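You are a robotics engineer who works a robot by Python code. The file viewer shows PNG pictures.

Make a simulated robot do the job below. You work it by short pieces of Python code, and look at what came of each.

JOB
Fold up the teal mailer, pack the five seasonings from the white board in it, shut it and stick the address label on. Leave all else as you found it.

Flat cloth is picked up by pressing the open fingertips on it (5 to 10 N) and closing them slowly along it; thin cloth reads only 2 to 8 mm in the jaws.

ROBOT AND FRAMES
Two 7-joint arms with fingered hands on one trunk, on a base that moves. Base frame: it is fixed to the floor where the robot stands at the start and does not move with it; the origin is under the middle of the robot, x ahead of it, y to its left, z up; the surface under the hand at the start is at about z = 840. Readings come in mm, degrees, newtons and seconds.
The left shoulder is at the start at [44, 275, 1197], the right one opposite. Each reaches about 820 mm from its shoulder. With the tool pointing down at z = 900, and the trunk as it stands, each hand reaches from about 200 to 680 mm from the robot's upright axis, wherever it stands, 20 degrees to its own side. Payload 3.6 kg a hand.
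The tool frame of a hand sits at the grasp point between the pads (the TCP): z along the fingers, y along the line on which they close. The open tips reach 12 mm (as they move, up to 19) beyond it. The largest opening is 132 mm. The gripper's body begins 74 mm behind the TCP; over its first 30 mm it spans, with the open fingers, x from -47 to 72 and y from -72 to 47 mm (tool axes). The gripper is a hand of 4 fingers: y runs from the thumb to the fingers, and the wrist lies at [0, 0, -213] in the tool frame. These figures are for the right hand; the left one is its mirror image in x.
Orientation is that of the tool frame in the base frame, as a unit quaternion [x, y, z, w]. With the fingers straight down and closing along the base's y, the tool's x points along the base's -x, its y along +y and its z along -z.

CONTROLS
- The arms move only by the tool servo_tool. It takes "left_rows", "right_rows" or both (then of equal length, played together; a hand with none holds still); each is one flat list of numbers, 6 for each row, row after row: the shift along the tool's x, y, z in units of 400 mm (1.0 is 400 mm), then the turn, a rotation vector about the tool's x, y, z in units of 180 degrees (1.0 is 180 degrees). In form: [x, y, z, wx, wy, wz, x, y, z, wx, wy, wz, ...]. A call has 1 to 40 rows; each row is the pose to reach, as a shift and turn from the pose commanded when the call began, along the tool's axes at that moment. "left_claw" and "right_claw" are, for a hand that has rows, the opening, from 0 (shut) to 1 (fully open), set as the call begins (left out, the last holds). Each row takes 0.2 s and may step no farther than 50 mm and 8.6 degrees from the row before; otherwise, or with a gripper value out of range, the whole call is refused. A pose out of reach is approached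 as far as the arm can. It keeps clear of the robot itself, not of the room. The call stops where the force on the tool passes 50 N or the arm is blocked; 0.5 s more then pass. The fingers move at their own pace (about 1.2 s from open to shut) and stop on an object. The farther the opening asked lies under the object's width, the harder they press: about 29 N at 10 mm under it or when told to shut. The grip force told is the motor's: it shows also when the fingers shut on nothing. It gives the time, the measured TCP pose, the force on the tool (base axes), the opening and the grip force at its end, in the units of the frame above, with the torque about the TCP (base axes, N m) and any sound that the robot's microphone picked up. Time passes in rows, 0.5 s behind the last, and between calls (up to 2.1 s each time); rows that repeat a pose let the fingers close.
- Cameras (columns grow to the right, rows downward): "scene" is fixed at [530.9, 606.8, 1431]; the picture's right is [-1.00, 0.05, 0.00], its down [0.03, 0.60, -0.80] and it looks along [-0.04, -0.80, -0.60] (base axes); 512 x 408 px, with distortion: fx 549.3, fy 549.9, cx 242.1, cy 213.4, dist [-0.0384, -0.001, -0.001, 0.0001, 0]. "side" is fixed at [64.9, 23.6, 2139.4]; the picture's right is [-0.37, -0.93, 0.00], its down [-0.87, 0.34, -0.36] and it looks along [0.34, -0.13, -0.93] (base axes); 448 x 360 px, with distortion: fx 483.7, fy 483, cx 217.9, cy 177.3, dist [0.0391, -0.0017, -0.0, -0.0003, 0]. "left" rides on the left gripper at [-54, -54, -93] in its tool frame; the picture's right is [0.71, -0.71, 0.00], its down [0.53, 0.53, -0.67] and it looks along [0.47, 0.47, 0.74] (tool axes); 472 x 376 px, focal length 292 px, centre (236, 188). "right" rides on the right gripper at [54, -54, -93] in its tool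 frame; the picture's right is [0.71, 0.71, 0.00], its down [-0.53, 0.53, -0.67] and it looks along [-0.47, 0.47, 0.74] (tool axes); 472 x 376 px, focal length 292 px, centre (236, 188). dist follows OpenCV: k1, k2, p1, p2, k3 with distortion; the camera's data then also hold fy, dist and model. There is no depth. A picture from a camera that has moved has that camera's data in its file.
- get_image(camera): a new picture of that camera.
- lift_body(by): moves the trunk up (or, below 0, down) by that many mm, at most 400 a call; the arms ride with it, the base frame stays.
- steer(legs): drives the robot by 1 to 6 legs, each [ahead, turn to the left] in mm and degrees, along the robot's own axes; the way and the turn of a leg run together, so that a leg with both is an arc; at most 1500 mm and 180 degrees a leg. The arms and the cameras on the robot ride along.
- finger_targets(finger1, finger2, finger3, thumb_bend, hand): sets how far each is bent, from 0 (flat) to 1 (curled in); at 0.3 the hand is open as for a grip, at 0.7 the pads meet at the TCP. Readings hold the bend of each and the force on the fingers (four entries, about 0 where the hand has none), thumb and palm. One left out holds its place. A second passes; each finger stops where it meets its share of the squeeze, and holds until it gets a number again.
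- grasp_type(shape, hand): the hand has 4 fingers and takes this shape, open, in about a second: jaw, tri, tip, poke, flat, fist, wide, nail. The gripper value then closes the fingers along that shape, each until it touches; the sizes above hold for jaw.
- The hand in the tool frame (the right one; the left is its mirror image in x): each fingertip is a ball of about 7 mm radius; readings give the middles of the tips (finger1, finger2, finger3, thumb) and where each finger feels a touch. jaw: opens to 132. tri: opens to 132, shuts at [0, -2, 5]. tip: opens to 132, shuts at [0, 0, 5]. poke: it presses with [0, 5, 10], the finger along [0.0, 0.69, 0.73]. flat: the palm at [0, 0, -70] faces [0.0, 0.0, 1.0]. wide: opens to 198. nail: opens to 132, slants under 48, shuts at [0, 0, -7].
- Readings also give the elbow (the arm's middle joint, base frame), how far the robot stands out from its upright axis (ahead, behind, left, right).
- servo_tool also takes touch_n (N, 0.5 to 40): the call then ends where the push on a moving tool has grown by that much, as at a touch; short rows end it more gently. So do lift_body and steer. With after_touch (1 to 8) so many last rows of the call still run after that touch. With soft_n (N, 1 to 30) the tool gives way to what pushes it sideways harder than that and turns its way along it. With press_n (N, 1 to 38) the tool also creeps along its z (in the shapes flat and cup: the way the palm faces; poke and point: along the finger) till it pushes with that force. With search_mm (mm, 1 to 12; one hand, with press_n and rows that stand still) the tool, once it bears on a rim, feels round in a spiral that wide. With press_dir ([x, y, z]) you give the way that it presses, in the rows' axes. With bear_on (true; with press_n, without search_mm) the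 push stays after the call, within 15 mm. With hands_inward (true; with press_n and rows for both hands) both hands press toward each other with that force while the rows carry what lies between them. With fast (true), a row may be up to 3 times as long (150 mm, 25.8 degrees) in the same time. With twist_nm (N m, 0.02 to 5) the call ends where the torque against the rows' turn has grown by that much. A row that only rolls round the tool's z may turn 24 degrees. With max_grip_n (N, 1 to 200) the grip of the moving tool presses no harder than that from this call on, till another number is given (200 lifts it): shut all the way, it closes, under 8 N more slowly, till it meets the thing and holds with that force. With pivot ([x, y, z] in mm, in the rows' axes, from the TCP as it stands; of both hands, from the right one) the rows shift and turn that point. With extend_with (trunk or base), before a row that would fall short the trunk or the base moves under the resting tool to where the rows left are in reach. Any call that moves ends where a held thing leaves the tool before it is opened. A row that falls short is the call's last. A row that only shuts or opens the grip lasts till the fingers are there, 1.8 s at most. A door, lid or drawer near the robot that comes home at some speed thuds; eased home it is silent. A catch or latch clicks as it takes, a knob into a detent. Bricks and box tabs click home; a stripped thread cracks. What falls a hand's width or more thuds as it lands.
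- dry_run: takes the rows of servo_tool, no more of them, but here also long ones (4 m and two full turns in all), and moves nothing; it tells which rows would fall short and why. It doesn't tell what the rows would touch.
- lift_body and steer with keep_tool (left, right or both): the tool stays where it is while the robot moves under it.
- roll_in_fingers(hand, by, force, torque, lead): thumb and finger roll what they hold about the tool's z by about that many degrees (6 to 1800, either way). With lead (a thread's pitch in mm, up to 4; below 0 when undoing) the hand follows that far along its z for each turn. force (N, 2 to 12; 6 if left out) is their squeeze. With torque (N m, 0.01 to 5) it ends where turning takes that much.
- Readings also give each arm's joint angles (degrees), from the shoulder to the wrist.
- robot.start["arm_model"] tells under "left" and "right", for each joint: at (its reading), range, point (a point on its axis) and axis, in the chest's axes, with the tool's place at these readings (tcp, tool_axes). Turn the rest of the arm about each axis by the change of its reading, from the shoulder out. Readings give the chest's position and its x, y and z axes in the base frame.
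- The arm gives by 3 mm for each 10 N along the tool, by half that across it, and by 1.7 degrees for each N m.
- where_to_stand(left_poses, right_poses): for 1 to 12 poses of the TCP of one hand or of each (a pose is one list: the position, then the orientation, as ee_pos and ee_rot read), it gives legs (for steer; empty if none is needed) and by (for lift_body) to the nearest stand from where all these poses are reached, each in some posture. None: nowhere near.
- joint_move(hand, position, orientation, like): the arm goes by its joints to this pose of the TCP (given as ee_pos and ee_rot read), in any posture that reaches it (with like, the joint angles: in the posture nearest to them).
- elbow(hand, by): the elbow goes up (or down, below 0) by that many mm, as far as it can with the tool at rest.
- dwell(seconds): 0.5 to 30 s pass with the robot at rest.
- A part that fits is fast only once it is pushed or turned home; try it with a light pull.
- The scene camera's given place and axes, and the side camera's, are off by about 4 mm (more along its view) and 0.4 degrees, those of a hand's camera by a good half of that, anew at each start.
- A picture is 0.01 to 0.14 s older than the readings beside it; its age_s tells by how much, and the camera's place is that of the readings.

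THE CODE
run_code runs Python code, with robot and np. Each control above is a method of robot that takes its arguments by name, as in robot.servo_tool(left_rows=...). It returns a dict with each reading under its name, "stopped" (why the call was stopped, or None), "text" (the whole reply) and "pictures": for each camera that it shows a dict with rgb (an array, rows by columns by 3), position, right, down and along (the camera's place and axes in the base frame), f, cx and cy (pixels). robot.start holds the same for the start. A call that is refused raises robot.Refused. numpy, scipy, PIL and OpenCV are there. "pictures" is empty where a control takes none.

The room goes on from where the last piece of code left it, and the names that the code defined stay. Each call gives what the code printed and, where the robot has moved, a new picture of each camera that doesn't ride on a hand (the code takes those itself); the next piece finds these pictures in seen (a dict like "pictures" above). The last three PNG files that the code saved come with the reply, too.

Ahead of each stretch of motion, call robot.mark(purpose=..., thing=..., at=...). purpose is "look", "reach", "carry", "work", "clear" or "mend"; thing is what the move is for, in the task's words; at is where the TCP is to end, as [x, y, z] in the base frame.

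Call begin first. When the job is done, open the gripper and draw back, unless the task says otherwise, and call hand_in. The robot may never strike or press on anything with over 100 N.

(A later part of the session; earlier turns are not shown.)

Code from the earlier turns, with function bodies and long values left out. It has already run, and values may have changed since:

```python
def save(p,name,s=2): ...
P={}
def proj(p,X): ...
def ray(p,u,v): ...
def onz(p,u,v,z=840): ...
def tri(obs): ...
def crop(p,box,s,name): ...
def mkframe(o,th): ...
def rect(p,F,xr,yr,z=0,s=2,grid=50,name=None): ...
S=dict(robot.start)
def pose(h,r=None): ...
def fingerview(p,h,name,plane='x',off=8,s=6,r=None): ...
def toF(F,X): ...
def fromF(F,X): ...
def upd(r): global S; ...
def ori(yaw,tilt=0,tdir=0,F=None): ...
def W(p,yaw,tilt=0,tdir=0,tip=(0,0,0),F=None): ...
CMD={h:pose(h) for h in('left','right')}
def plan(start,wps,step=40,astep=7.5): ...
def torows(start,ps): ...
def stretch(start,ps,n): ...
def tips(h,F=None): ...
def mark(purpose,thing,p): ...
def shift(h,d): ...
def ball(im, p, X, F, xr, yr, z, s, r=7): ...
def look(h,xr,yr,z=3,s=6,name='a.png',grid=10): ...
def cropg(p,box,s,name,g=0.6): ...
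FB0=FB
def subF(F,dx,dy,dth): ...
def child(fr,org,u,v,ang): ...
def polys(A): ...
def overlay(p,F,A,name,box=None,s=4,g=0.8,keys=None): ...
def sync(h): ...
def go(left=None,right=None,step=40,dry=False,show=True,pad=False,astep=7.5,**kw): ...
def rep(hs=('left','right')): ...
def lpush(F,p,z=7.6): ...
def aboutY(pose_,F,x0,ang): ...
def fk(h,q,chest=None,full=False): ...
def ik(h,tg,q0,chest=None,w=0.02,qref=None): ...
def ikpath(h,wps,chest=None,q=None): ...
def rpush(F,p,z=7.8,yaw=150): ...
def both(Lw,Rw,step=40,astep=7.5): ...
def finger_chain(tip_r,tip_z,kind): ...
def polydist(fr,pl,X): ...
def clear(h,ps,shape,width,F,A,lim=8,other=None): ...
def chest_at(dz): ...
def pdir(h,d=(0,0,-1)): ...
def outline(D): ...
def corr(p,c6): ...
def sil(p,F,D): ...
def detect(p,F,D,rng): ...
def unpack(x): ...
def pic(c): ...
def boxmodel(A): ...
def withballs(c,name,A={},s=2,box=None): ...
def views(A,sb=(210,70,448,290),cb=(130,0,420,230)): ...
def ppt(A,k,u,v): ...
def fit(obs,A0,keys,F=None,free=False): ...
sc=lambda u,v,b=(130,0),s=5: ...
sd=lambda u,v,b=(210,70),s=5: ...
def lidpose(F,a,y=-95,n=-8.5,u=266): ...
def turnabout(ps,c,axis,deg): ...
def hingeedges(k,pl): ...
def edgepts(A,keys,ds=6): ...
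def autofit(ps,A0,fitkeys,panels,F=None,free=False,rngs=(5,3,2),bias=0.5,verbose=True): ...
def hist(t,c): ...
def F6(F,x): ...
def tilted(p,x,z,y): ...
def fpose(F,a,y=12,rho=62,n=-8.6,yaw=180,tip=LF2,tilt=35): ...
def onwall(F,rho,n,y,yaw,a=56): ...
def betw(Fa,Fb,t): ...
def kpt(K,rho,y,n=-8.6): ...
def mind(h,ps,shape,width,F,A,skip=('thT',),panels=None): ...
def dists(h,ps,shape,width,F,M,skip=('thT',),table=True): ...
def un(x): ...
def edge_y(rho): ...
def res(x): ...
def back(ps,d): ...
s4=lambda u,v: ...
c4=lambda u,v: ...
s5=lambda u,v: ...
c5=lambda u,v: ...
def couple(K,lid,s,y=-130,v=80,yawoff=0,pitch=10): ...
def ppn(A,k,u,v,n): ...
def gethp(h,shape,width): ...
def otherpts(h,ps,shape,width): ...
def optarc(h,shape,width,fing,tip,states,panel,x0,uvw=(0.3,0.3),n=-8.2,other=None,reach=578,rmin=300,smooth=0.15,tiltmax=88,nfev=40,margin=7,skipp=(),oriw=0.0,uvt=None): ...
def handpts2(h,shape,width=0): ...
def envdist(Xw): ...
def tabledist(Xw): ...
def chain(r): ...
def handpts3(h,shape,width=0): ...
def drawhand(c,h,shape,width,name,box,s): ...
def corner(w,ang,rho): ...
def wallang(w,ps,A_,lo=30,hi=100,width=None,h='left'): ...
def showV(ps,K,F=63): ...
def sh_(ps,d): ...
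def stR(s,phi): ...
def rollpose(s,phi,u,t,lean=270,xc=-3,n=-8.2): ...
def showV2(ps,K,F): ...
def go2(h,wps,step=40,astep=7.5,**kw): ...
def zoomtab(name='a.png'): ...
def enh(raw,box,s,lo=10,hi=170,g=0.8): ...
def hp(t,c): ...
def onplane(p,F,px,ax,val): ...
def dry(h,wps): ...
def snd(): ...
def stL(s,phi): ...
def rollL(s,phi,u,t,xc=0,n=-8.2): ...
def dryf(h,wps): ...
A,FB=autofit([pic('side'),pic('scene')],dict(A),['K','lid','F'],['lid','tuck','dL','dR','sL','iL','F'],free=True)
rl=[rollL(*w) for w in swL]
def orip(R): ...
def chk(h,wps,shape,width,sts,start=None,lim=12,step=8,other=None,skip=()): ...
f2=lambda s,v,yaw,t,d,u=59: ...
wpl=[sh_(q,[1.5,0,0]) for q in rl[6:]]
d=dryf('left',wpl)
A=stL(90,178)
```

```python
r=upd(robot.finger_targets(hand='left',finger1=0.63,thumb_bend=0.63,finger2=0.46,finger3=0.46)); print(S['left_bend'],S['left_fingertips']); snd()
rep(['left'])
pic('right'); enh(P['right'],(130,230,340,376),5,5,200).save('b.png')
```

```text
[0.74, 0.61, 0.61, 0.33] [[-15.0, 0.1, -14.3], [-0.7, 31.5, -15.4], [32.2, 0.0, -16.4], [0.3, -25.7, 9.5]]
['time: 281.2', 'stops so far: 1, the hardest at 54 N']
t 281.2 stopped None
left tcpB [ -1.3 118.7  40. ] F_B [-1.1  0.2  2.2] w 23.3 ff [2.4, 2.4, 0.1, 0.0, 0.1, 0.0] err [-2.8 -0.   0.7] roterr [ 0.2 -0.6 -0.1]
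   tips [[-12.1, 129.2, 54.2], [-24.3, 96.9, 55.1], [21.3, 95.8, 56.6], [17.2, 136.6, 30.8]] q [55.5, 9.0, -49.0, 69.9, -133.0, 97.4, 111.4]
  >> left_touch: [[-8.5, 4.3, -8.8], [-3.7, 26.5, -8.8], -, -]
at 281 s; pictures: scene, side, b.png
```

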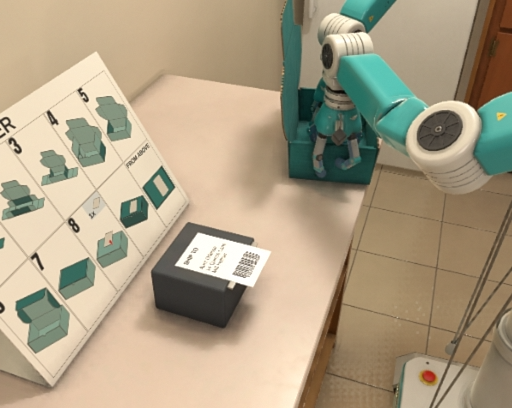

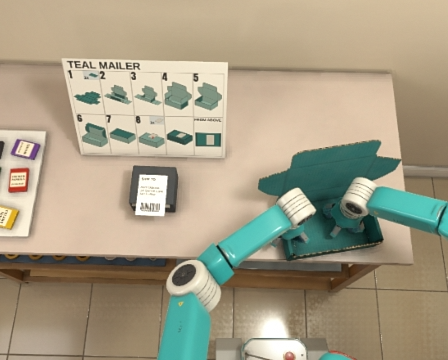

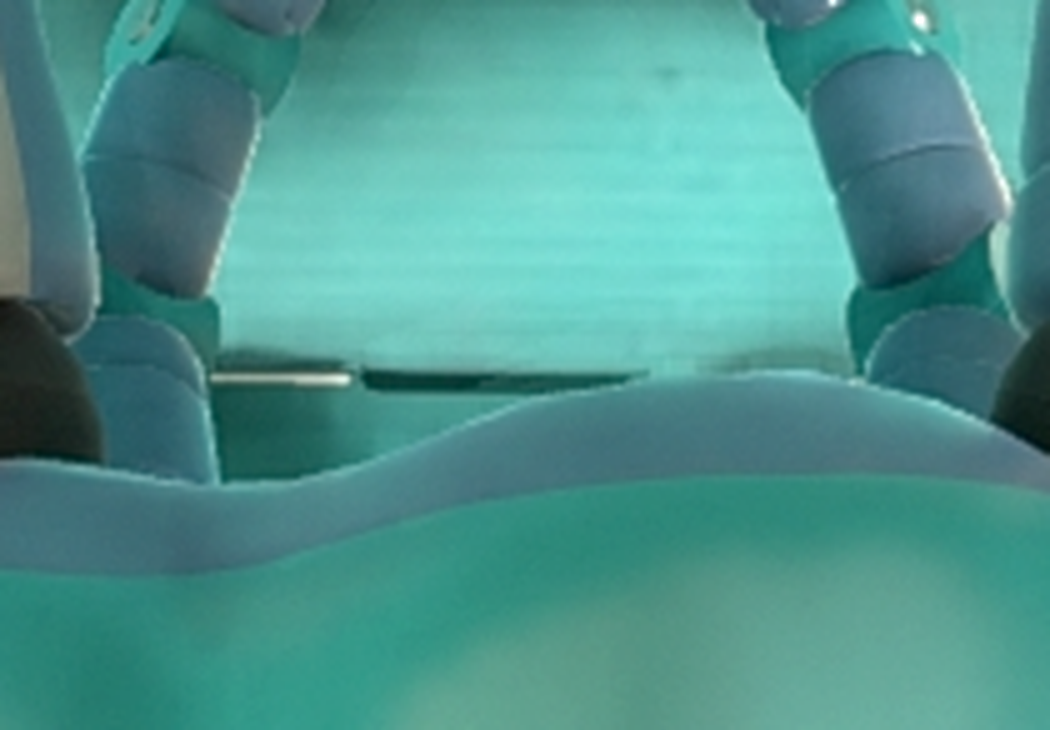

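```python
sync('right')
r1=W([0,-46,60],137,3,90); r2=W([-25,-30,125],160,18,235)
chk('right',[r1,r2],'jaw',50,A,lim=15,other=(pose('left'),'cust',(20,48,48,20)))
print(clear('right',r2,'jaw',132,FB,A,15,other=(pose('left'),'cust',(20,48,48,20))))
mark('reach','mailer left rolled top',r2[0])
go2('right',[r1,r2],step=30)
rep(['left']); print(S['left_bend'],S['left_fingertips'])
```

```text
0 [ -0. -46.  60.] base/f2T:5 base/f3T:5 base/f1T:6 base/thT:6 table/f2T:8 table/f3T:8 table/f1T:9
1 [-25. -30. 125.] 

resume: stopped in row 6 (left hand): the held thing left the tool; 
t 284.0 stopped None
right tcpB [-25.7 -29.3 123.9] F_B [ 0.4  0.2 -0.6] w 50.1 ff [0.0, 0.0, 0.0, 0.0, 0.0, 0.0] err [-0.7  0.7 -1.1] roterr [-0.3  0.  -0. ]
   tips [[-35.2, -57.1, 109.3], [-55.0, -16.5, 115.8], [-14.7, 0.2, 128.1], [4.7, -39.1, 121.1]] q [93.8, 46.9, -104.5, 100.1, -84.1, 43.0, 78.6]
t 284.0 stopped None
left tcpB [  0.3 118.5  38.4] F_B [-0.  -0.8  1.3] w 12.8 ff [0.0, 1.3, 0.0, 0.1, 0.5, 0.0] err [-1.2 -0.2 -0.9] roterr [ 0.1 -0.5 -0.1]
   tips [[-14.5, 133.0, 37.1], [-33.9, 84.6, 38.2], [34.4, 83.9, 38.4], [13.4, 130.8, 35.2]] q [55.6, 8.9, -49.0, 69.9, -133.0, 97.3, 111.5]
  >> left_touch: [-, [-3.7, 46.6, 7.3], -, [3.9, -13.7, 3.2]]
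[0.63, 0.46, 0.46, 0.61] [[-20.7, 0.2, 1.2], [-0.2, 48.1, -0.2], [48.6, 0.3, 0.2], [0.5, -18.0, 3.3]]
at 284 s; pictures: scene, side
```

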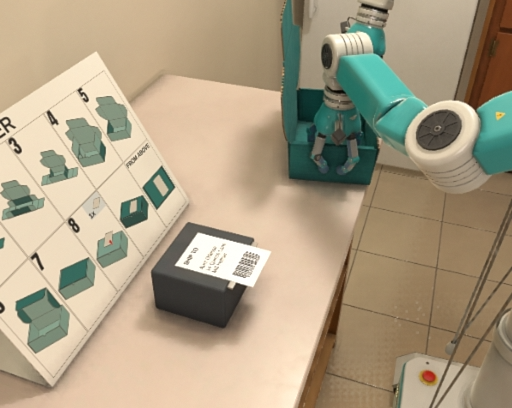

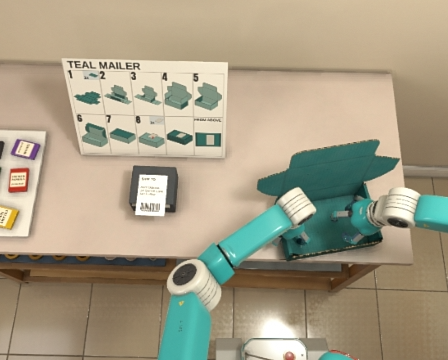

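```python
mark('work','mailer left inner wall',pose('left')[0])
r=upd(robot.finger_targets(hand='left',finger1=0.68,thumb_bend=0.68,finger2=0.7,finger3=0.7)); print(S['left_bend'],S['left_finger forces'],tips('left').round().tolist())
r=upd(robot.grasp_type(shape='poke',hand='right')); print(S['left_bend'],S['left_finger forces'],S['right_fingertips']); snd()
rep()
ps=[pic('side'),pic('scene')]
A,FB2=autofit(ps,dict(A),['K','lid','F'],['lid','tuck','dL','dR','F','sL','sR'],free=True)
overlay(ps[0],FB2,A,'a.png',(210,120,448,290),5); overlay(ps[1],FB2,A,'b.png',(230,0,420,250),5)
pic('right'); withballs('right','c.png',A,2)
```

```text
[0.68, 0.48, 0.49, 0.66] [1.8, 0.3, 1.2, 0.1, 0.6, 0.0] [[-7.0, 127.0, 34.0], [-30.0, 88.0, 34.0], [30.0, 90.0, 33.0], [9.0, 127.0, 34.0]]
[0.68, 0.49, 0.5, 0.69] [0.5, 0.0, 3.3, 0.0, 1.9, 0.0] [[17.8, 0.0, -25.8], [0.8, 18.7, -24.1], [-16.3, 0.7, -26.4], [-0.2, 1.0, 5.1]]
['time: 286.7', 'stops so far: 1, the hardest at 54 N']
t 286.7 stopped None
left tcpB [  0.4 118.6  38.7] F_B [-0.1 -1.   1.6] w 0.0 ff [0.5, 0.0, 3.3, 0.0, 1.9, 0.0] err [-1.1 -0.1 -0.6] roterr [-0.1 -0.6 -0.3]
   tips [[-5.6, 125.8, 34.0], [-29.5, 89.4, 33.9], [26.3, 91.7, 27.8], [6.6, 124.7, 31.7]] q [55.5, 9.0, -49.0, 70.1, -133.1, 97.3, 111.4]
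right tcpB [-26.  -29.6 124.1] F_B [ 0.3 -0.4 -0.3] w 0.0 ff [0.0, 0.1, 0.0, 0.1, 0.0, 0.0] err [-1.   0.4 -0.9] roterr [-0.1  0.  -0.2]
   tips [[-36.2, -52.1, 143.4], [-48.0, -29.8, 145.3], [-26.2, -21.3, 154.0], [-26.0, -27.8, 119.2]] q [93.8, 47.0, -104.4, 100.1, -84.0, 43.1, 78.5]
  >> left_touch: [[-6.1, 4.2, 4.8], -, [34.1, -2.8, 12.1], [4.7, -6.2, 6.5]]
{'K': 82.3, 'lid': 2.7, 'F': 84.5} [-1.5 -4.3  1.6] [94, 74] rms 0.76
at 287 s; pictures: scene, side, a.png, b.png, c.png
```

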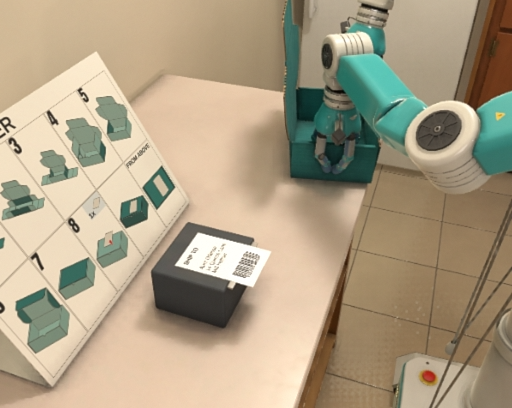

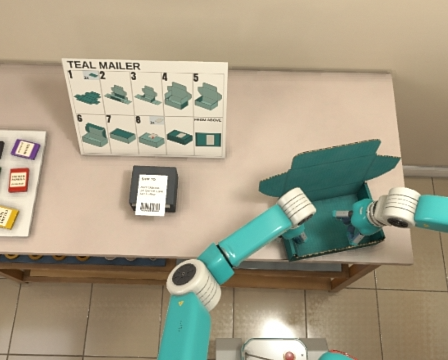

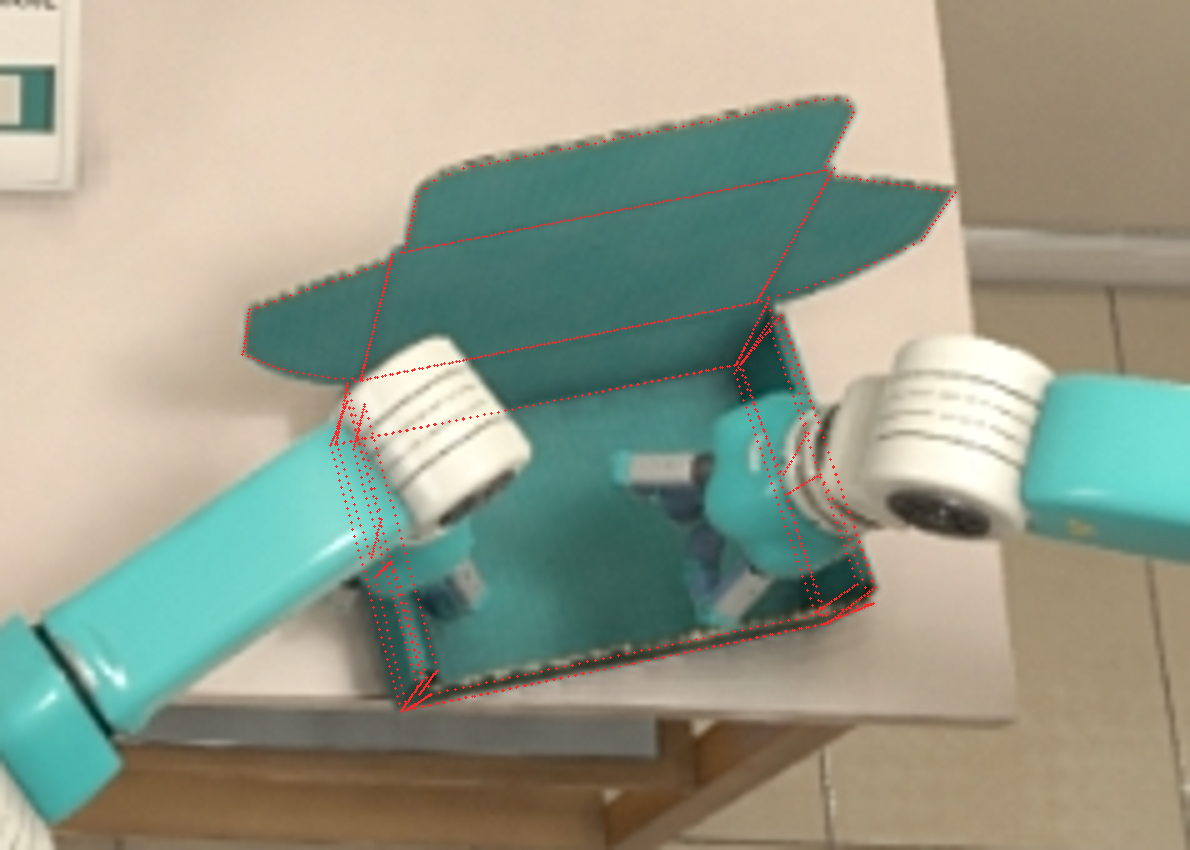

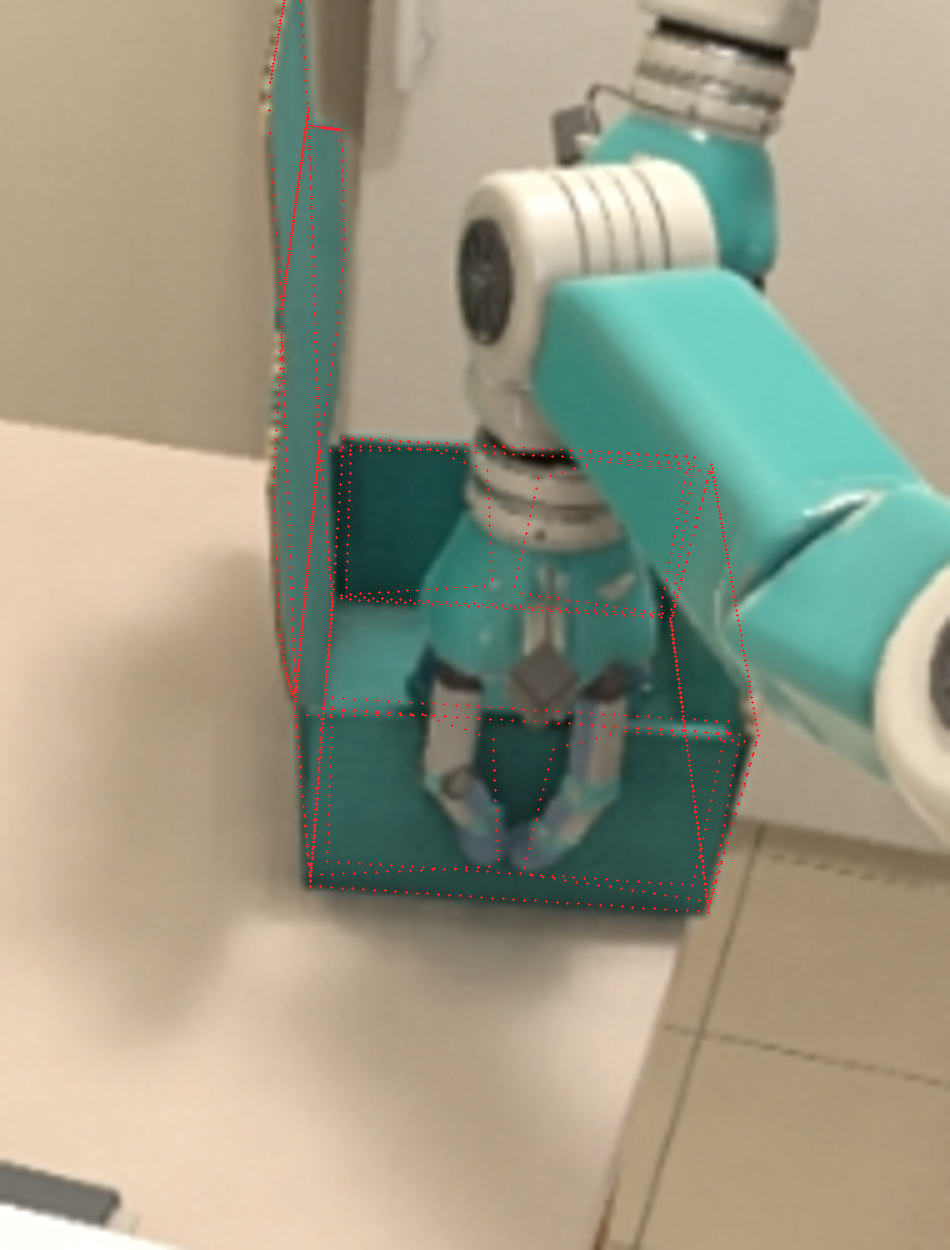

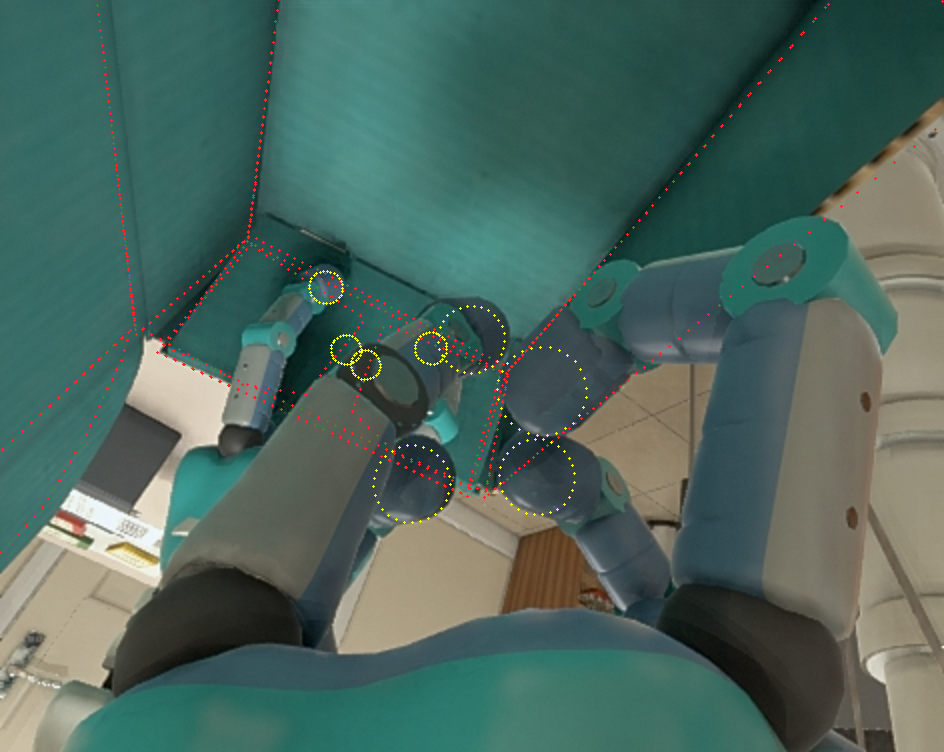

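```python
r=upd(robot.finger_targets(hand='left',finger2=0.72,finger3=0.72)); print(S['left_bend'],S['left_finger forces'],tips('left').round().tolist()); snd()
pic('right'); enh(P['right'],(100,80,260,220),6,5,170).save('b.png')
```

```text
[0.67, 0.5, 0.51, 0.69] [2.2, 3.9, 3.7, 0.0, 4.3, 0.0] [[-7.0, 125.0, 33.0], [-26.0, 92.0, 29.0], [27.0, 93.0, 29.0], [8.0, 124.0, 34.0]]
['time: 287.6', 'stops so far: 1, the hardest at 54 N']
at 288 s; pictures: scene, side, b.png
```

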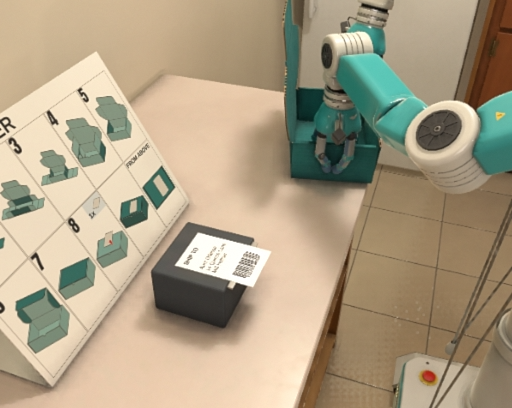

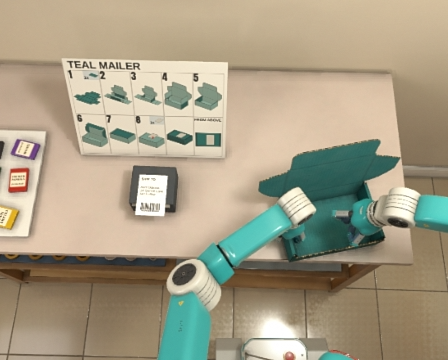

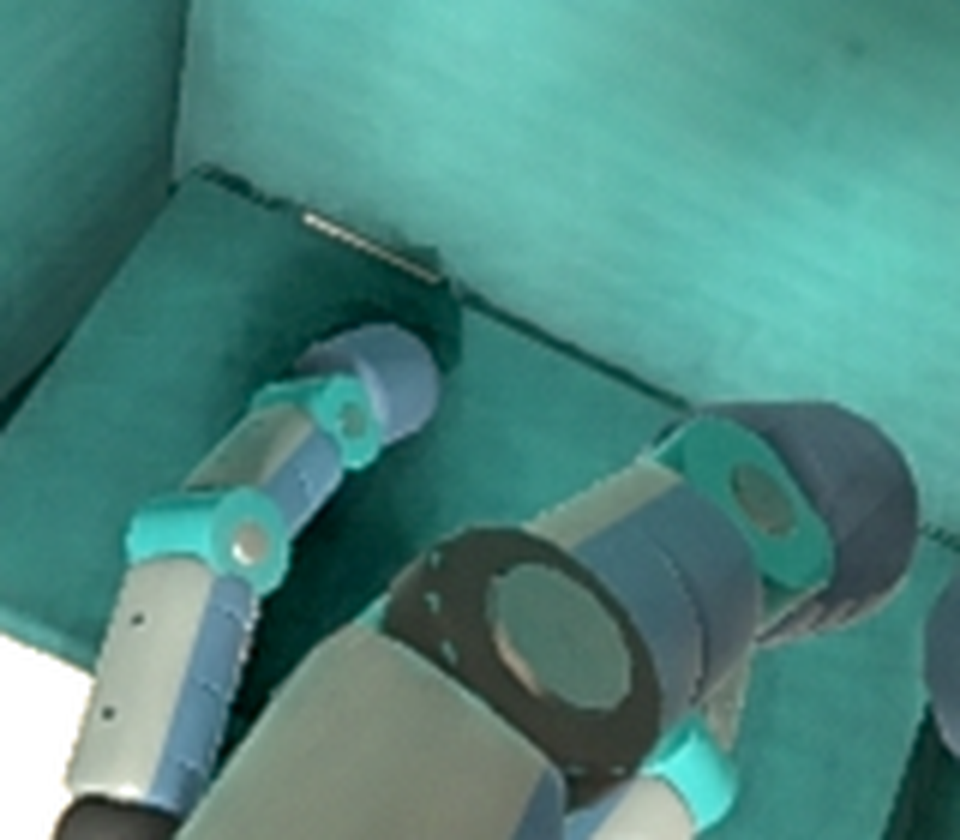

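```python
FB=FB2; A.update(sL=90,rL=75,iL=92)
rep(['left'])
PTR=(0,2.5,4.8)
oth=(pose('left'),'cust',(10,38,38,9))
for yaw,tilt,tdir,x in[(192,41,225,-63),(185,41,225,-63),(192,36,220,-64),(200,41,215,-64)]:
    pr=W([x,114.5,90],yaw,tilt,tdir,tip=PTR); r4=sh_(pr,[-2,-3,16]); r3=W([-55,45,122],178,32,228,tip=PTR)
    print(yaw,tilt,tdir,dryf('right',[r3,r4,pr])[:150]); chk('right',[r3,r4,pr],'poke',0,A,lim=14,other=oth)
print(toF(FB,S['left_elbow']),toF(FB,S['right_elbow']))
```

```text
t 287.6 stopped None
left tcpB [  5.3 122.4  39.5] F_B [ 0.1 -0.9  4.3] w 0.0 ff [2.2, 3.9, 3.7, 0.0, 4.3, 0.0] err [-1.2 -0.5  0.2] roterr [-0.2 -0.5 -0.2]
   tips [[-1.6, 129.2, 32.8], [-21.4, 96.9, 29.0], [30.8, 96.3, 29.0], [13.2, 128.4, 33.7]] q [55.6, 9.0, -48.9, 70.1, -133.0, 97.3, 111.4]
  >> left_touch: [[-6.1, 3.4, 6.1], [-3.5, 34.0, 10.8], [32.4, -2.6, 12.3], [2.7, -7.1, 6.2]]
192 41 225 every row is in reach
0 [-54.  43. 127.] 
1 [-65. 109. 111.] 
2 [-63. 112.  95.] iL/thT:0 rL/thT:0 sL/thT:3 eFL/thT:6 iL/thc:9 rL/thc:9 hand/thb:13
185 41 225 every row is in reach
0 [-54.  43. 127.] 
1 [-65. 109. 111.] 
2 [-63. 112.  95.] iL/thT:0 rL/thT:0 sL/thT:3 eFL/thT:6 iL/thc:9 rL/thc:9 hand/thb:14
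192 36 220 every row is in reach
0 [-54.  43. 127.] 
1 [-66. 110. 111.] 
2 [-64. 113.  95.] iL/thT:0 rL/thT:0 sL/thT:3 eFL/thT:6 iL/thc:10 rL/thc:10 hand/thb:13
200 41 215 every row is in reach
0 [-54.  43. 127.] 
1 [-67. 110. 111.] 
2 [-65. 113.  95.] iL/thT:0 rL/thT:0 sL/thT:3 eFL/thT:6 iL/thc:10 rL/thc:10 F/f2b:13
[-125.7  382.4  234. ] [-230.3 -268.2  466.7]
at 288 s; pictures: scene, side
```

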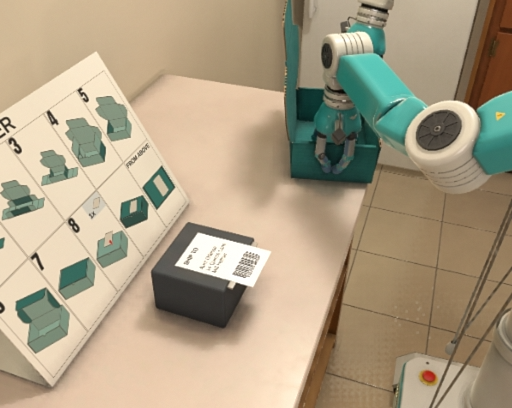

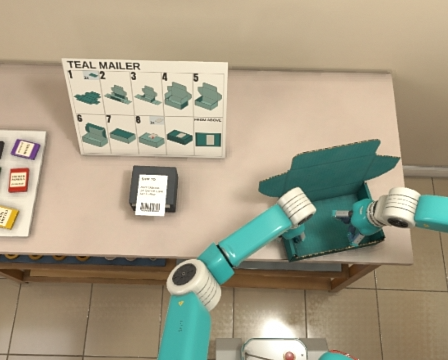

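```python
print([toF(FB,fromF(FB0,[-167+0.052*y0,y0,0])).round() for y0 in (0,50,100)])
pr=W([-56,114.5,90],190,41,225,tip=PTR); r4=sh_(pr,[-3,-3,16]); r3=W([-52,45,122],178,32,228,tip=PTR)
chk('right',[r3,r4,pr],'poke',0,A,lim=14,other=oth)
mark('reach','mailer left rolled top',r4[0])
r=go(right=[r3,r4],left=[CMD['left']],step=35,max_grip_n=200)
mark('work','mailer left inner wall',pose('left')[0])
r=upd(robot.finger_targets(hand='left',finger2=0.72,finger3=0.72)); print(S['left_bend'],S['left_finger forces'],tips('left').round().tolist()); snd()
pic('right'); withballs('right','c.png',A,2)
```

```text
[array([-72.,  72.,   0.]), array([-60., 120.,   0.]), array([-48., 169.,   0.])]
0 [-51.  43. 127.] 
1 [-59. 109. 111.] hand/thc:10 hand/thb:10 hand/thT:12
2 [-56. 112.  95.] iL/thT:0 rL/thT:0 sL/thT:3 eFL/thT:6 hand/thb:7 hand/thc:9 iL/thc:9 rL/thc:9 hand/thT:13
t 289.5 stopped None
left tcpB [  5.4 122.4  39.5] F_B [-0.4  0.6  3.8] w 0.3 ff [0.6, 2.9, 4.0, 0.0, 5.8, 0.0] err [-1.1 -0.5  0.2] roterr [-0.  -0.5 -0.2]
   tips [[-2.9, 131.2, 33.7], [-21.3, 97.0, 28.8], [29.3, 96.4, 29.0], [13.4, 128.4, 32.8]] q [55.7, 9.1, -49.1, 70.0, -132.7, 97.2, 111.6]
right tcpB [-60.1 109.7 110.9] F_B [-0.2 -0.1  0.6] w 0.0 ff [0.0, 0.1, 0.1, 0.0, 0.0, 0.0] err [-1.   0.4 -0.1] roterr [-0.1  0.2  0.2]
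   tips [[-67.2, 80.3, 123.5], [-88.6, 95.8, 120.9], [-78.0, 114.4, 138.3], [-57.8, 112.0, 107.4]] q [83.5, 37.7, -99.3, 114.9, -144.1, 39.0, 101.4]
  >> left_touch: [[-6.7, 3.7, 5.5], [-2.8, 33.1, 11.6], [32.3, -3.0, 11.5], [2.7, -6.7, 7.6]]
[0.67, 0.52, 0.53, 0.69] [4.4, 5.0, 4.6, 0.0, 4.7, 0.0] [[-2.0, 130.0, 33.0], [-20.0, 98.0, 30.0], [27.0, 98.0, 29.0], [13.0, 129.0, 33.0]]
['time: 290.3', 'stops so far: 1, the hardest at 54 N']
at 290 s; pictures: scene, side, c.png
```

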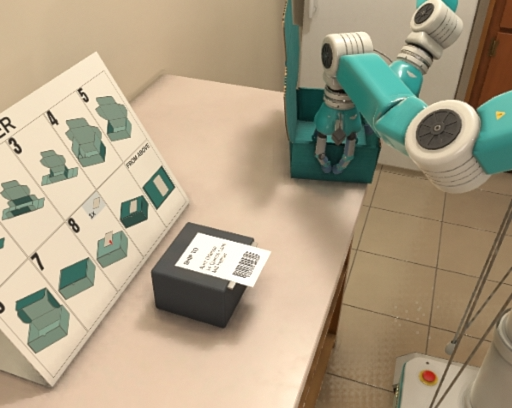

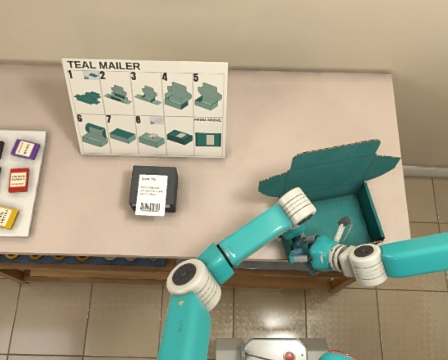

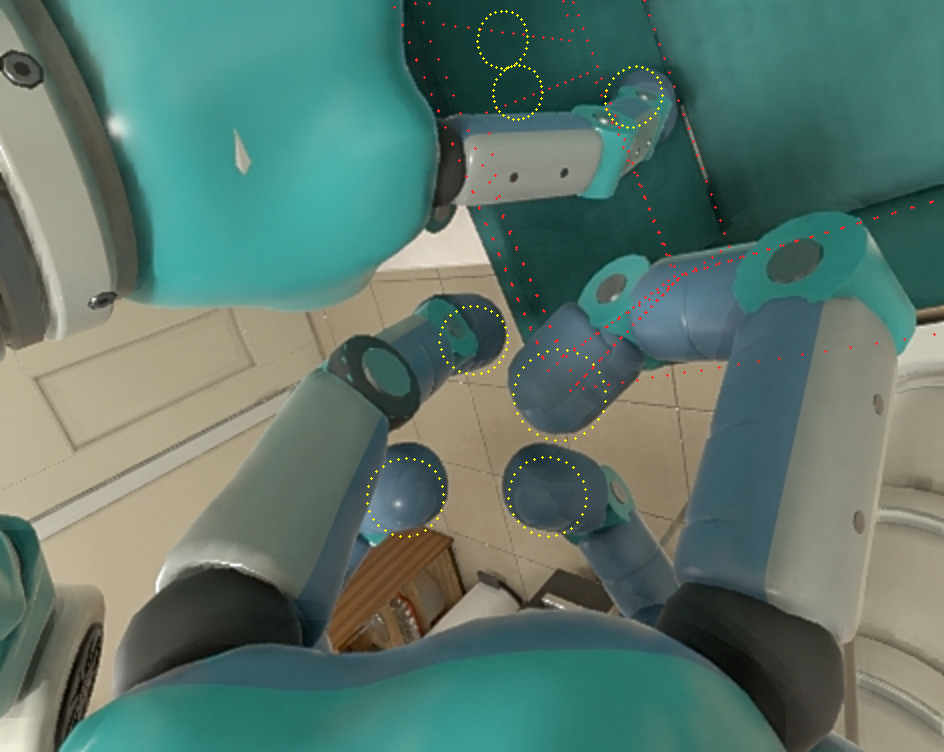

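```python
go2('left',[shift('left',[0,0,5])],step=3)
r=upd(robot.finger_targets(hand='left',finger2=0.76,finger3=0.76)); print(S['left_bend'],S['left_finger forces'],tips('left').round().tolist(),np.array(S['left_contact_force'])@FB[1]); snd()
pic('right'); withballs('right','c.png',A,2)
```

```text
t 291.9 stopped None
left tcpB [  4.6 122.7  43.4] F_B [ 0.8 -0.5 -0.2] w 0.0 ff [3.4, 4.3, 3.7, 0.0, 4.5, 0.0] err [-1.8 -0.2 -0.9] roterr [ 0.  -0.6 -0.3]
   tips [[-2.4, 130.3, 37.1], [-20.3, 100.2, 33.3], [26.9, 98.6, 33.5], [12.7, 128.7, 36.7]] q [55.8, 9.3, -49.1, 70.9, -132.5, 97.9, 112.0]
  >> left_touch: [[-6.4, 3.5, 6.3], [-2.5, 30.8, 10.5], [29.9, -2.7, 11.4], [3.2, -7.4, 7.2]]
[0.67, 0.54, 0.55, 0.69] [4.2, 4.9, 4.2, 0.1, 5.4, 0.1] [[-4.0, 132.0, 38.0], [-18.0, 103.0, 34.0], [23.0, 103.0, 35.0], [11.0, 131.0, 37.0]] [ 0.1  0.2 -1. ]
['time: 292.8', 'stops so far: 1, the hardest at 54 N']
at 293 s; pictures: scene, side, c.png
```

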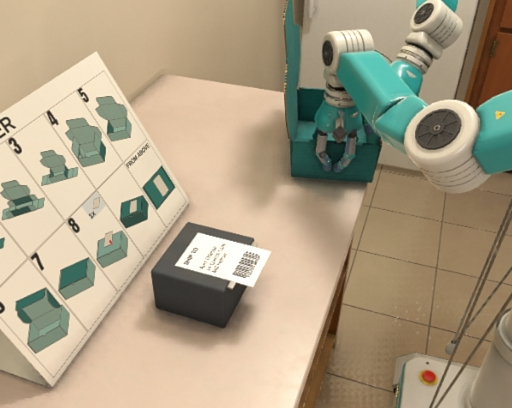

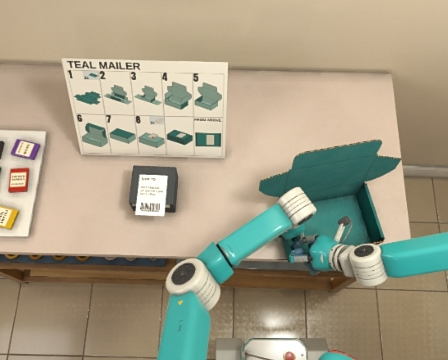

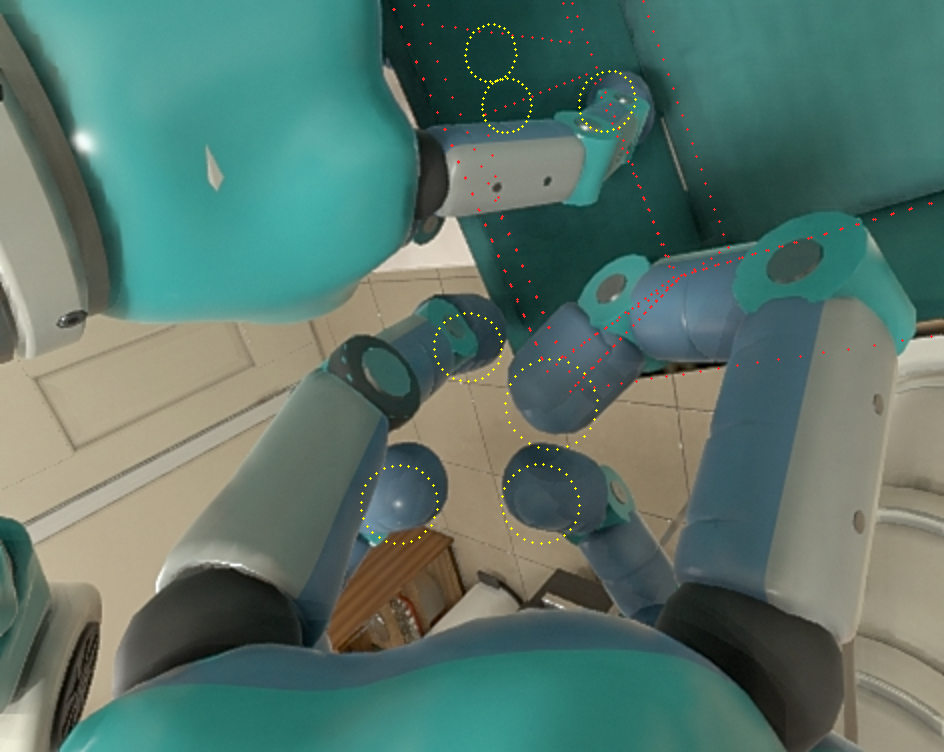

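```python
r=upd(robot.dwell(seconds=2)); print(S['left_bend'],S['left_finger forces'],tips('left').round(1).tolist(),np.array(S['left_contact_force'])@FB[1]); snd()
pic('right'); withballs('right','c.png',A,2)
```

```text
[0.67, 0.54, 0.55, 0.69] [4.4, 4.3, 3.7, 0.0, 4.1, 0.0] [[-3.7, 131.4, 36.3], [-18.0, 102.7, 34.3], [22.9, 102.7, 34.9], [9.9, 130.2, 37.1]] [-0.4  0.1 -0.1]
['time: 294.8', 'stops so far: 1, the hardest at 54 N']
at 295 s; pictures: scene, side, c.png
```

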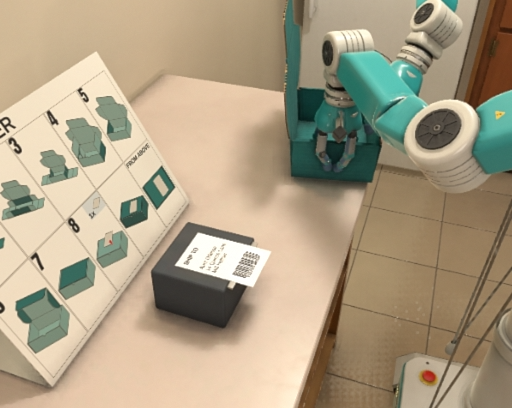

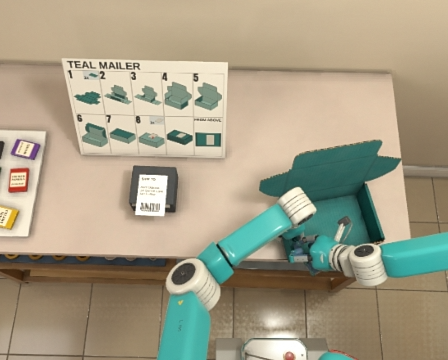

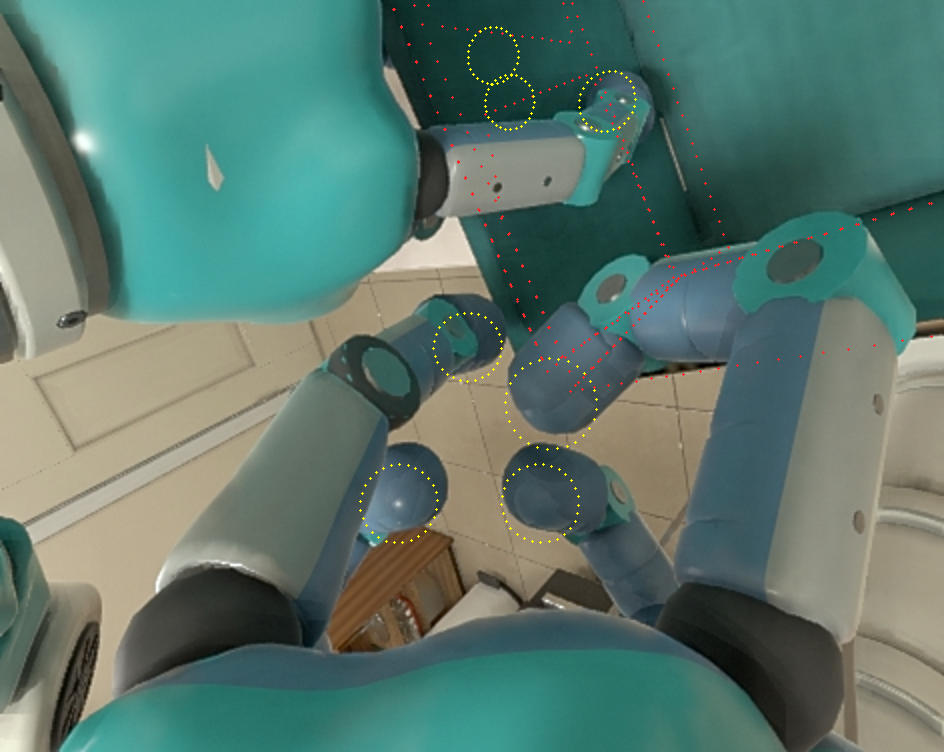

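```python
def gap():
    t=tips('left'); return (t[0,1]+t[3,1]-t[1,1]-t[2,1])/2
g0=gap()
for k in range(4):
    r=upd(robot.finger_targets(hand='left',finger2=0.9,finger3=0.9)); g=gap(); print(round(g,1),S['left_bend'],S['left_finger forces'],tips('left').round().tolist(),np.array(S['left_contact_force'])@FB[1]); snd()
    if g<21.5 or g>g0-0.5: break
    g0=g
pic('right'); withballs('right','c.png',A,2)
```

```text
27.9 [0.66, 0.56, 0.56, 0.69] [3.4, 4.4, 4.1, 0.0, 5.5, 0.0] [[-5.0, 132.0, 37.0], [-17.0, 104.0, 34.0], [23.0, 103.0, 34.0], [11.0, 130.0, 37.0]] [-0.2 -0.5 -0.6]
['time: 296.1', 'stops so far: 1, the hardest at 54 N']
at 296 s; pictures: scene, side, c.png
```

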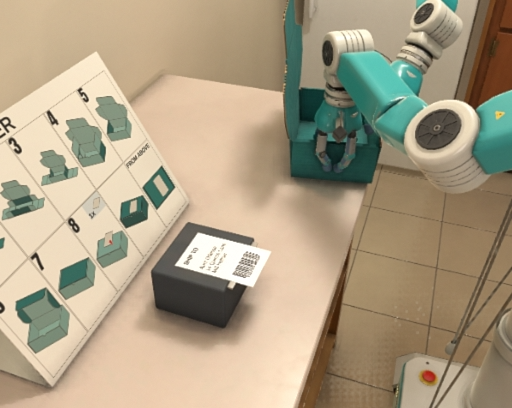

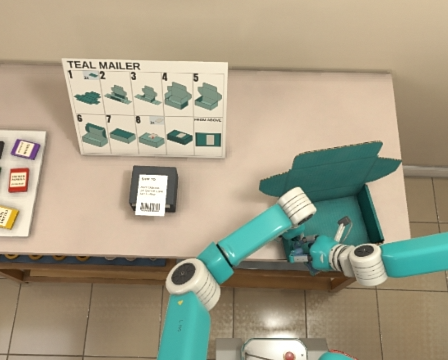

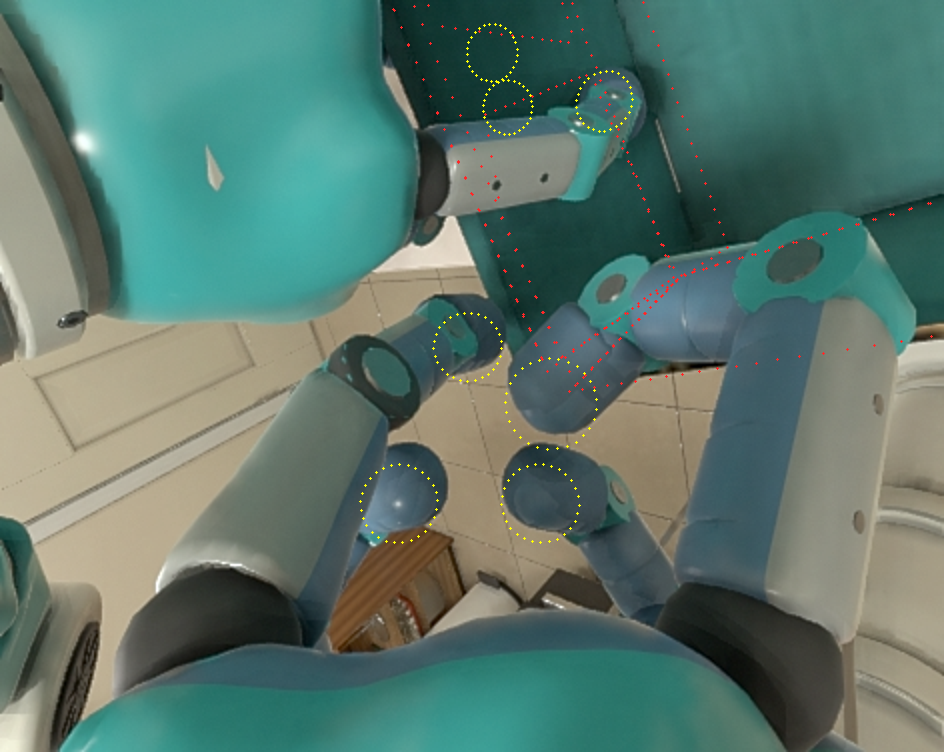

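```python
for x,yaw,tilt,tdir in[(-56,190,41,225),(-58,190,43,210),(-58,185,45,205),(-60,195,45,200),(-58,180,45,190)]:
    pr=W([x,117,91],yaw,tilt,tdir,tip=PTR)
    print(x,yaw,tilt,tdir,[clear('right',pr,'poke',0,FB,A,9,other=(pose('left'),'jaw',w)) for w in(132,90)],dryf('right',[pr])[:60])
print(clear('left',pose('left'),'jaw',132,FB,A,12))
```

```text
-56 190 41 225 ['rL/thT:1 iL/thT:2 sL/thT:3 hand/thb:5 eFL/thT:6', 'rL/thT:1 iL/thT:2 sL/thT:3 hand/thb:5 eFL/thT:6'] every row is in reach
-58 190 43 210 ['rL/thT:1 iL/thT:2 sL/thT:3 eFL/thT:7', 'rL/thT:1 iL/thT:2 sL/thT:3 eFL/thT:7'] every row is in reach
-58 185 45 205 ['rL/thT:1 iL/thT:2 sL/thT:3 eFL/thT:7', 'rL/thT:1 iL/thT:2 sL/thT:3 eFL/thT:7'] every row is in reach
-60 195 45 200 ['iL/thT:2 rL/thT:2 sL/thT:3 eFL/thT:7', 'iL/thT:2 rL/thT:2 sL/thT:3 eFL/thT:7'] every row is in reach
-58 180 45 190 ['rL/thT:1 iL/thT:2 sL/thT:3 eFL/thT:7', 'rL/thT:1 iL/thT:2 sL/thT:3 eFL/thT:7'] every row is in reach
at 296 s; pictures: scene, side
```

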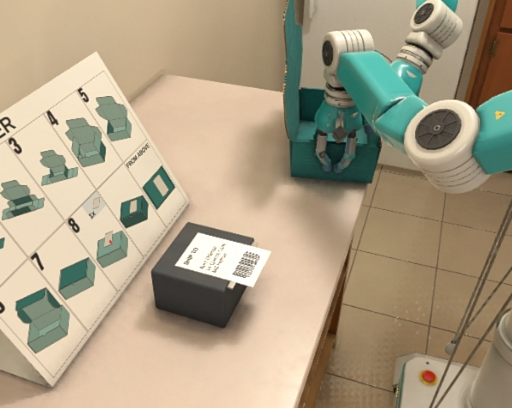

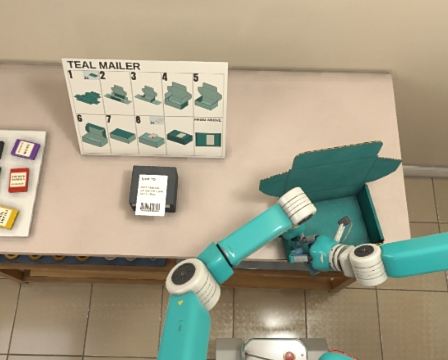

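```python
pr=W([-55,116.5,86],188,44,208,tip=PTR)
print(clear('right',sh_(pr,[0,0,5]),'poke',0,FB,A,12,other=(pose('left'),'jaw',132)))
mark('work','mailer left rolled top',pr[0])
go(right=[sh_(pr,[0,0,13])+(12,),pr+(4,)],touch_n=5); snd()
go(right=[CMD['right']]*3,press_n=10,press_dir=pdir('right'),bear_on=True); snd()
rep(['left'])
pic('right'); withballs('right','c.png',A,2)
```

```text
rL/thT:1 iL/thT:2 sL/thT:3 eFL/thT:6 hand/thb:7 F/f2b:8 F/f2c:9
t 297.6 stopped None
right tcpB [-57.  115.4  92.9] F_B [-1.  -0.2  3.1] w 0.0 ff [0.0, 0.1, 0.0, 0.0, 3.0, 0.0] err [-1.   0.4  1.8] roterr [-0.   0.   0.1]
   tips [[-69.1, 88.5, 107.1], [-88.0, 105.6, 99.7], [-78.0, 125.0, 116.5], [-54.0, 117.1, 89.6]] q [79.3, 31.1, -98.7, 115.8, -157.4, 57.0, 108.3]
  >> right_touch: [-, -, -, [-0.8, 0.3, 12.7]]
['time: 297.6', 'stops so far: 1, the hardest at 54 N']
t 298.7 stopped None
right tcpB [-56.5 116.5  90.7] F_B [-1.1 -0.9  8.9] w 0.0 ff [0.0, 0.0, 0.0, 0.0, 9.0, 0.0] err [-0.8 -0.5  2.1] roterr [0. 0. 0.]
   tips [[-68.5, 89.6, 104.9], [-87.5, 106.6, 97.5], [-77.5, 126.0, 114.3], [-52.5, 118.7, 87.9]] q [78.8, 31.0, -98.7, 115.6, -158.0, 57.0, 108.3]
  >> right_touch: [-, -, -, [-1.2, -0.2, 13.6]]
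['time: 298.7', 'stops so far: 1, the hardest at 54 N']
t 298.7 stopped None
left tcpB [  3.  123.4  42.7] F_B [ 2.3  0.1 -5.7] w 0.8 ff [5.2, 4.7, 4.6, 0.0, 4.6, 0.0] err [-3.5  0.5 -1.6] roterr [-0.1 -0.8 -0.2]
   tips [[-4.6, 131.4, 37.7], [-17.7, 103.7, 32.6], [22.6, 102.6, 32.9], [10.6, 130.2, 35.8]] q [55.8, 9.4, -49.1, 71.1, -132.6, 97.9, 112.1]
  >> left_touch: [[-7.6, 3.4, 5.2], [-3.2, 24.0, 10.5], [25.1, -3.0, 11.1], [2.7, -7.3, 6.8]]
at 299 s; pictures: scene, side, c.png
```

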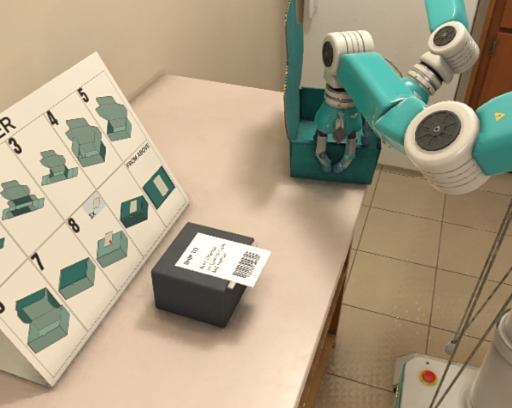

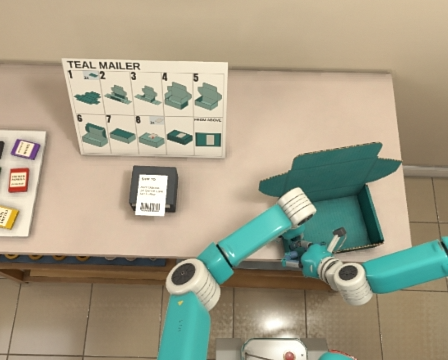

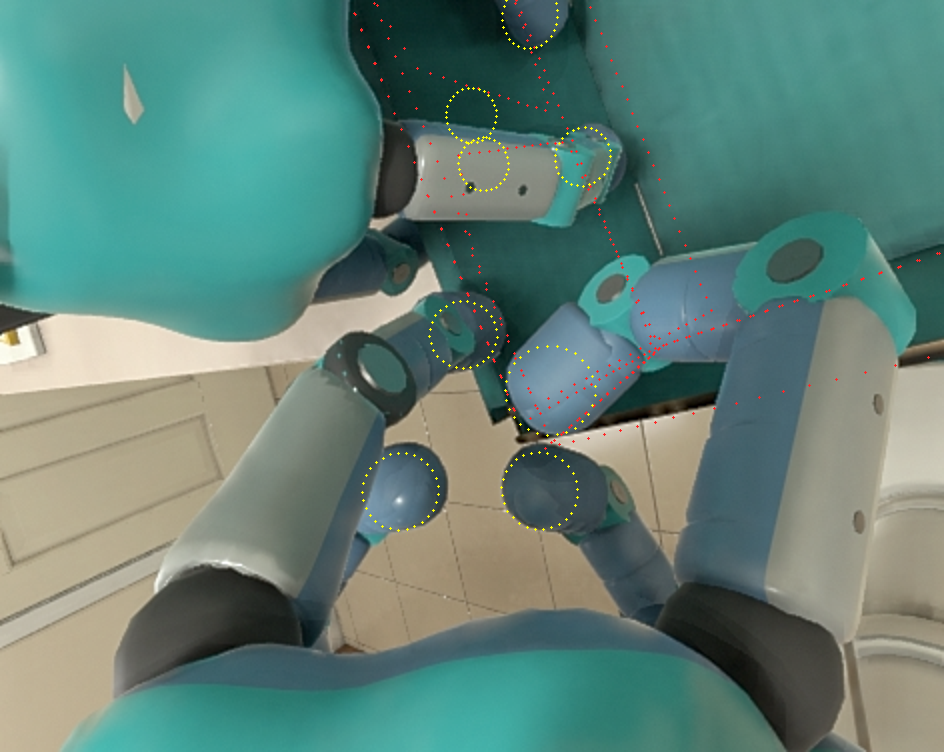

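```python
mark('mend','mailer left inner wall',pose('left')[0])
r=upd(robot.grasp_type(shape='jaw',hand='left')); snd(); rep()
pic('right'); withballs('right','c.png',A,2); pic('left'); withballs('left','b.png',A,2)
```

```text
['time: 299.6', 'stops so far: 1, the hardest at 54 N']
t 299.6 stopped None
left tcpB [  2.7 123.3  44.3] F_B [ 0.   0.  -0.3] w 126.3 ff [0.0, 0.0, 0.0, 0.1, 0.1, 0.0] err [-3.8  0.4 -0. ] roterr [-0.  -0.7 -0.3]
   tips [[-45.9, 174.2, 36.9], [-48.2, 75.8, 37.6], [50.2, 72.9, 39.2], [53.6, 170.8, 38.5]] q [55.9, 9.3, -49.0, 71.2, -132.4, 98.2, 112.2]
right tcpB [-56.6 116.3  90.5] F_B [ 0.1 -1.1  7.5] w 0.0 ff [0.0, 0.0, 0.1, 0.1, 8.2, 0.0] err [-0.9 -0.7  1.9] roterr [ 0.1 -0.1 -0.1]
   tips [[-68.7, 89.4, 104.6], [-87.6, 106.4, 97.2], [-77.6, 125.8, 114.1], [-51.8, 117.7, 87.3]] q [78.8, 31.0, -98.7, 115.5, -158.1, 57.0, 108.3]
  >> right_touch: [-, -, -, [-0.2, -1.2, 14.2]]
at 300 s; pictures: scene, side, c.png, b.png
```

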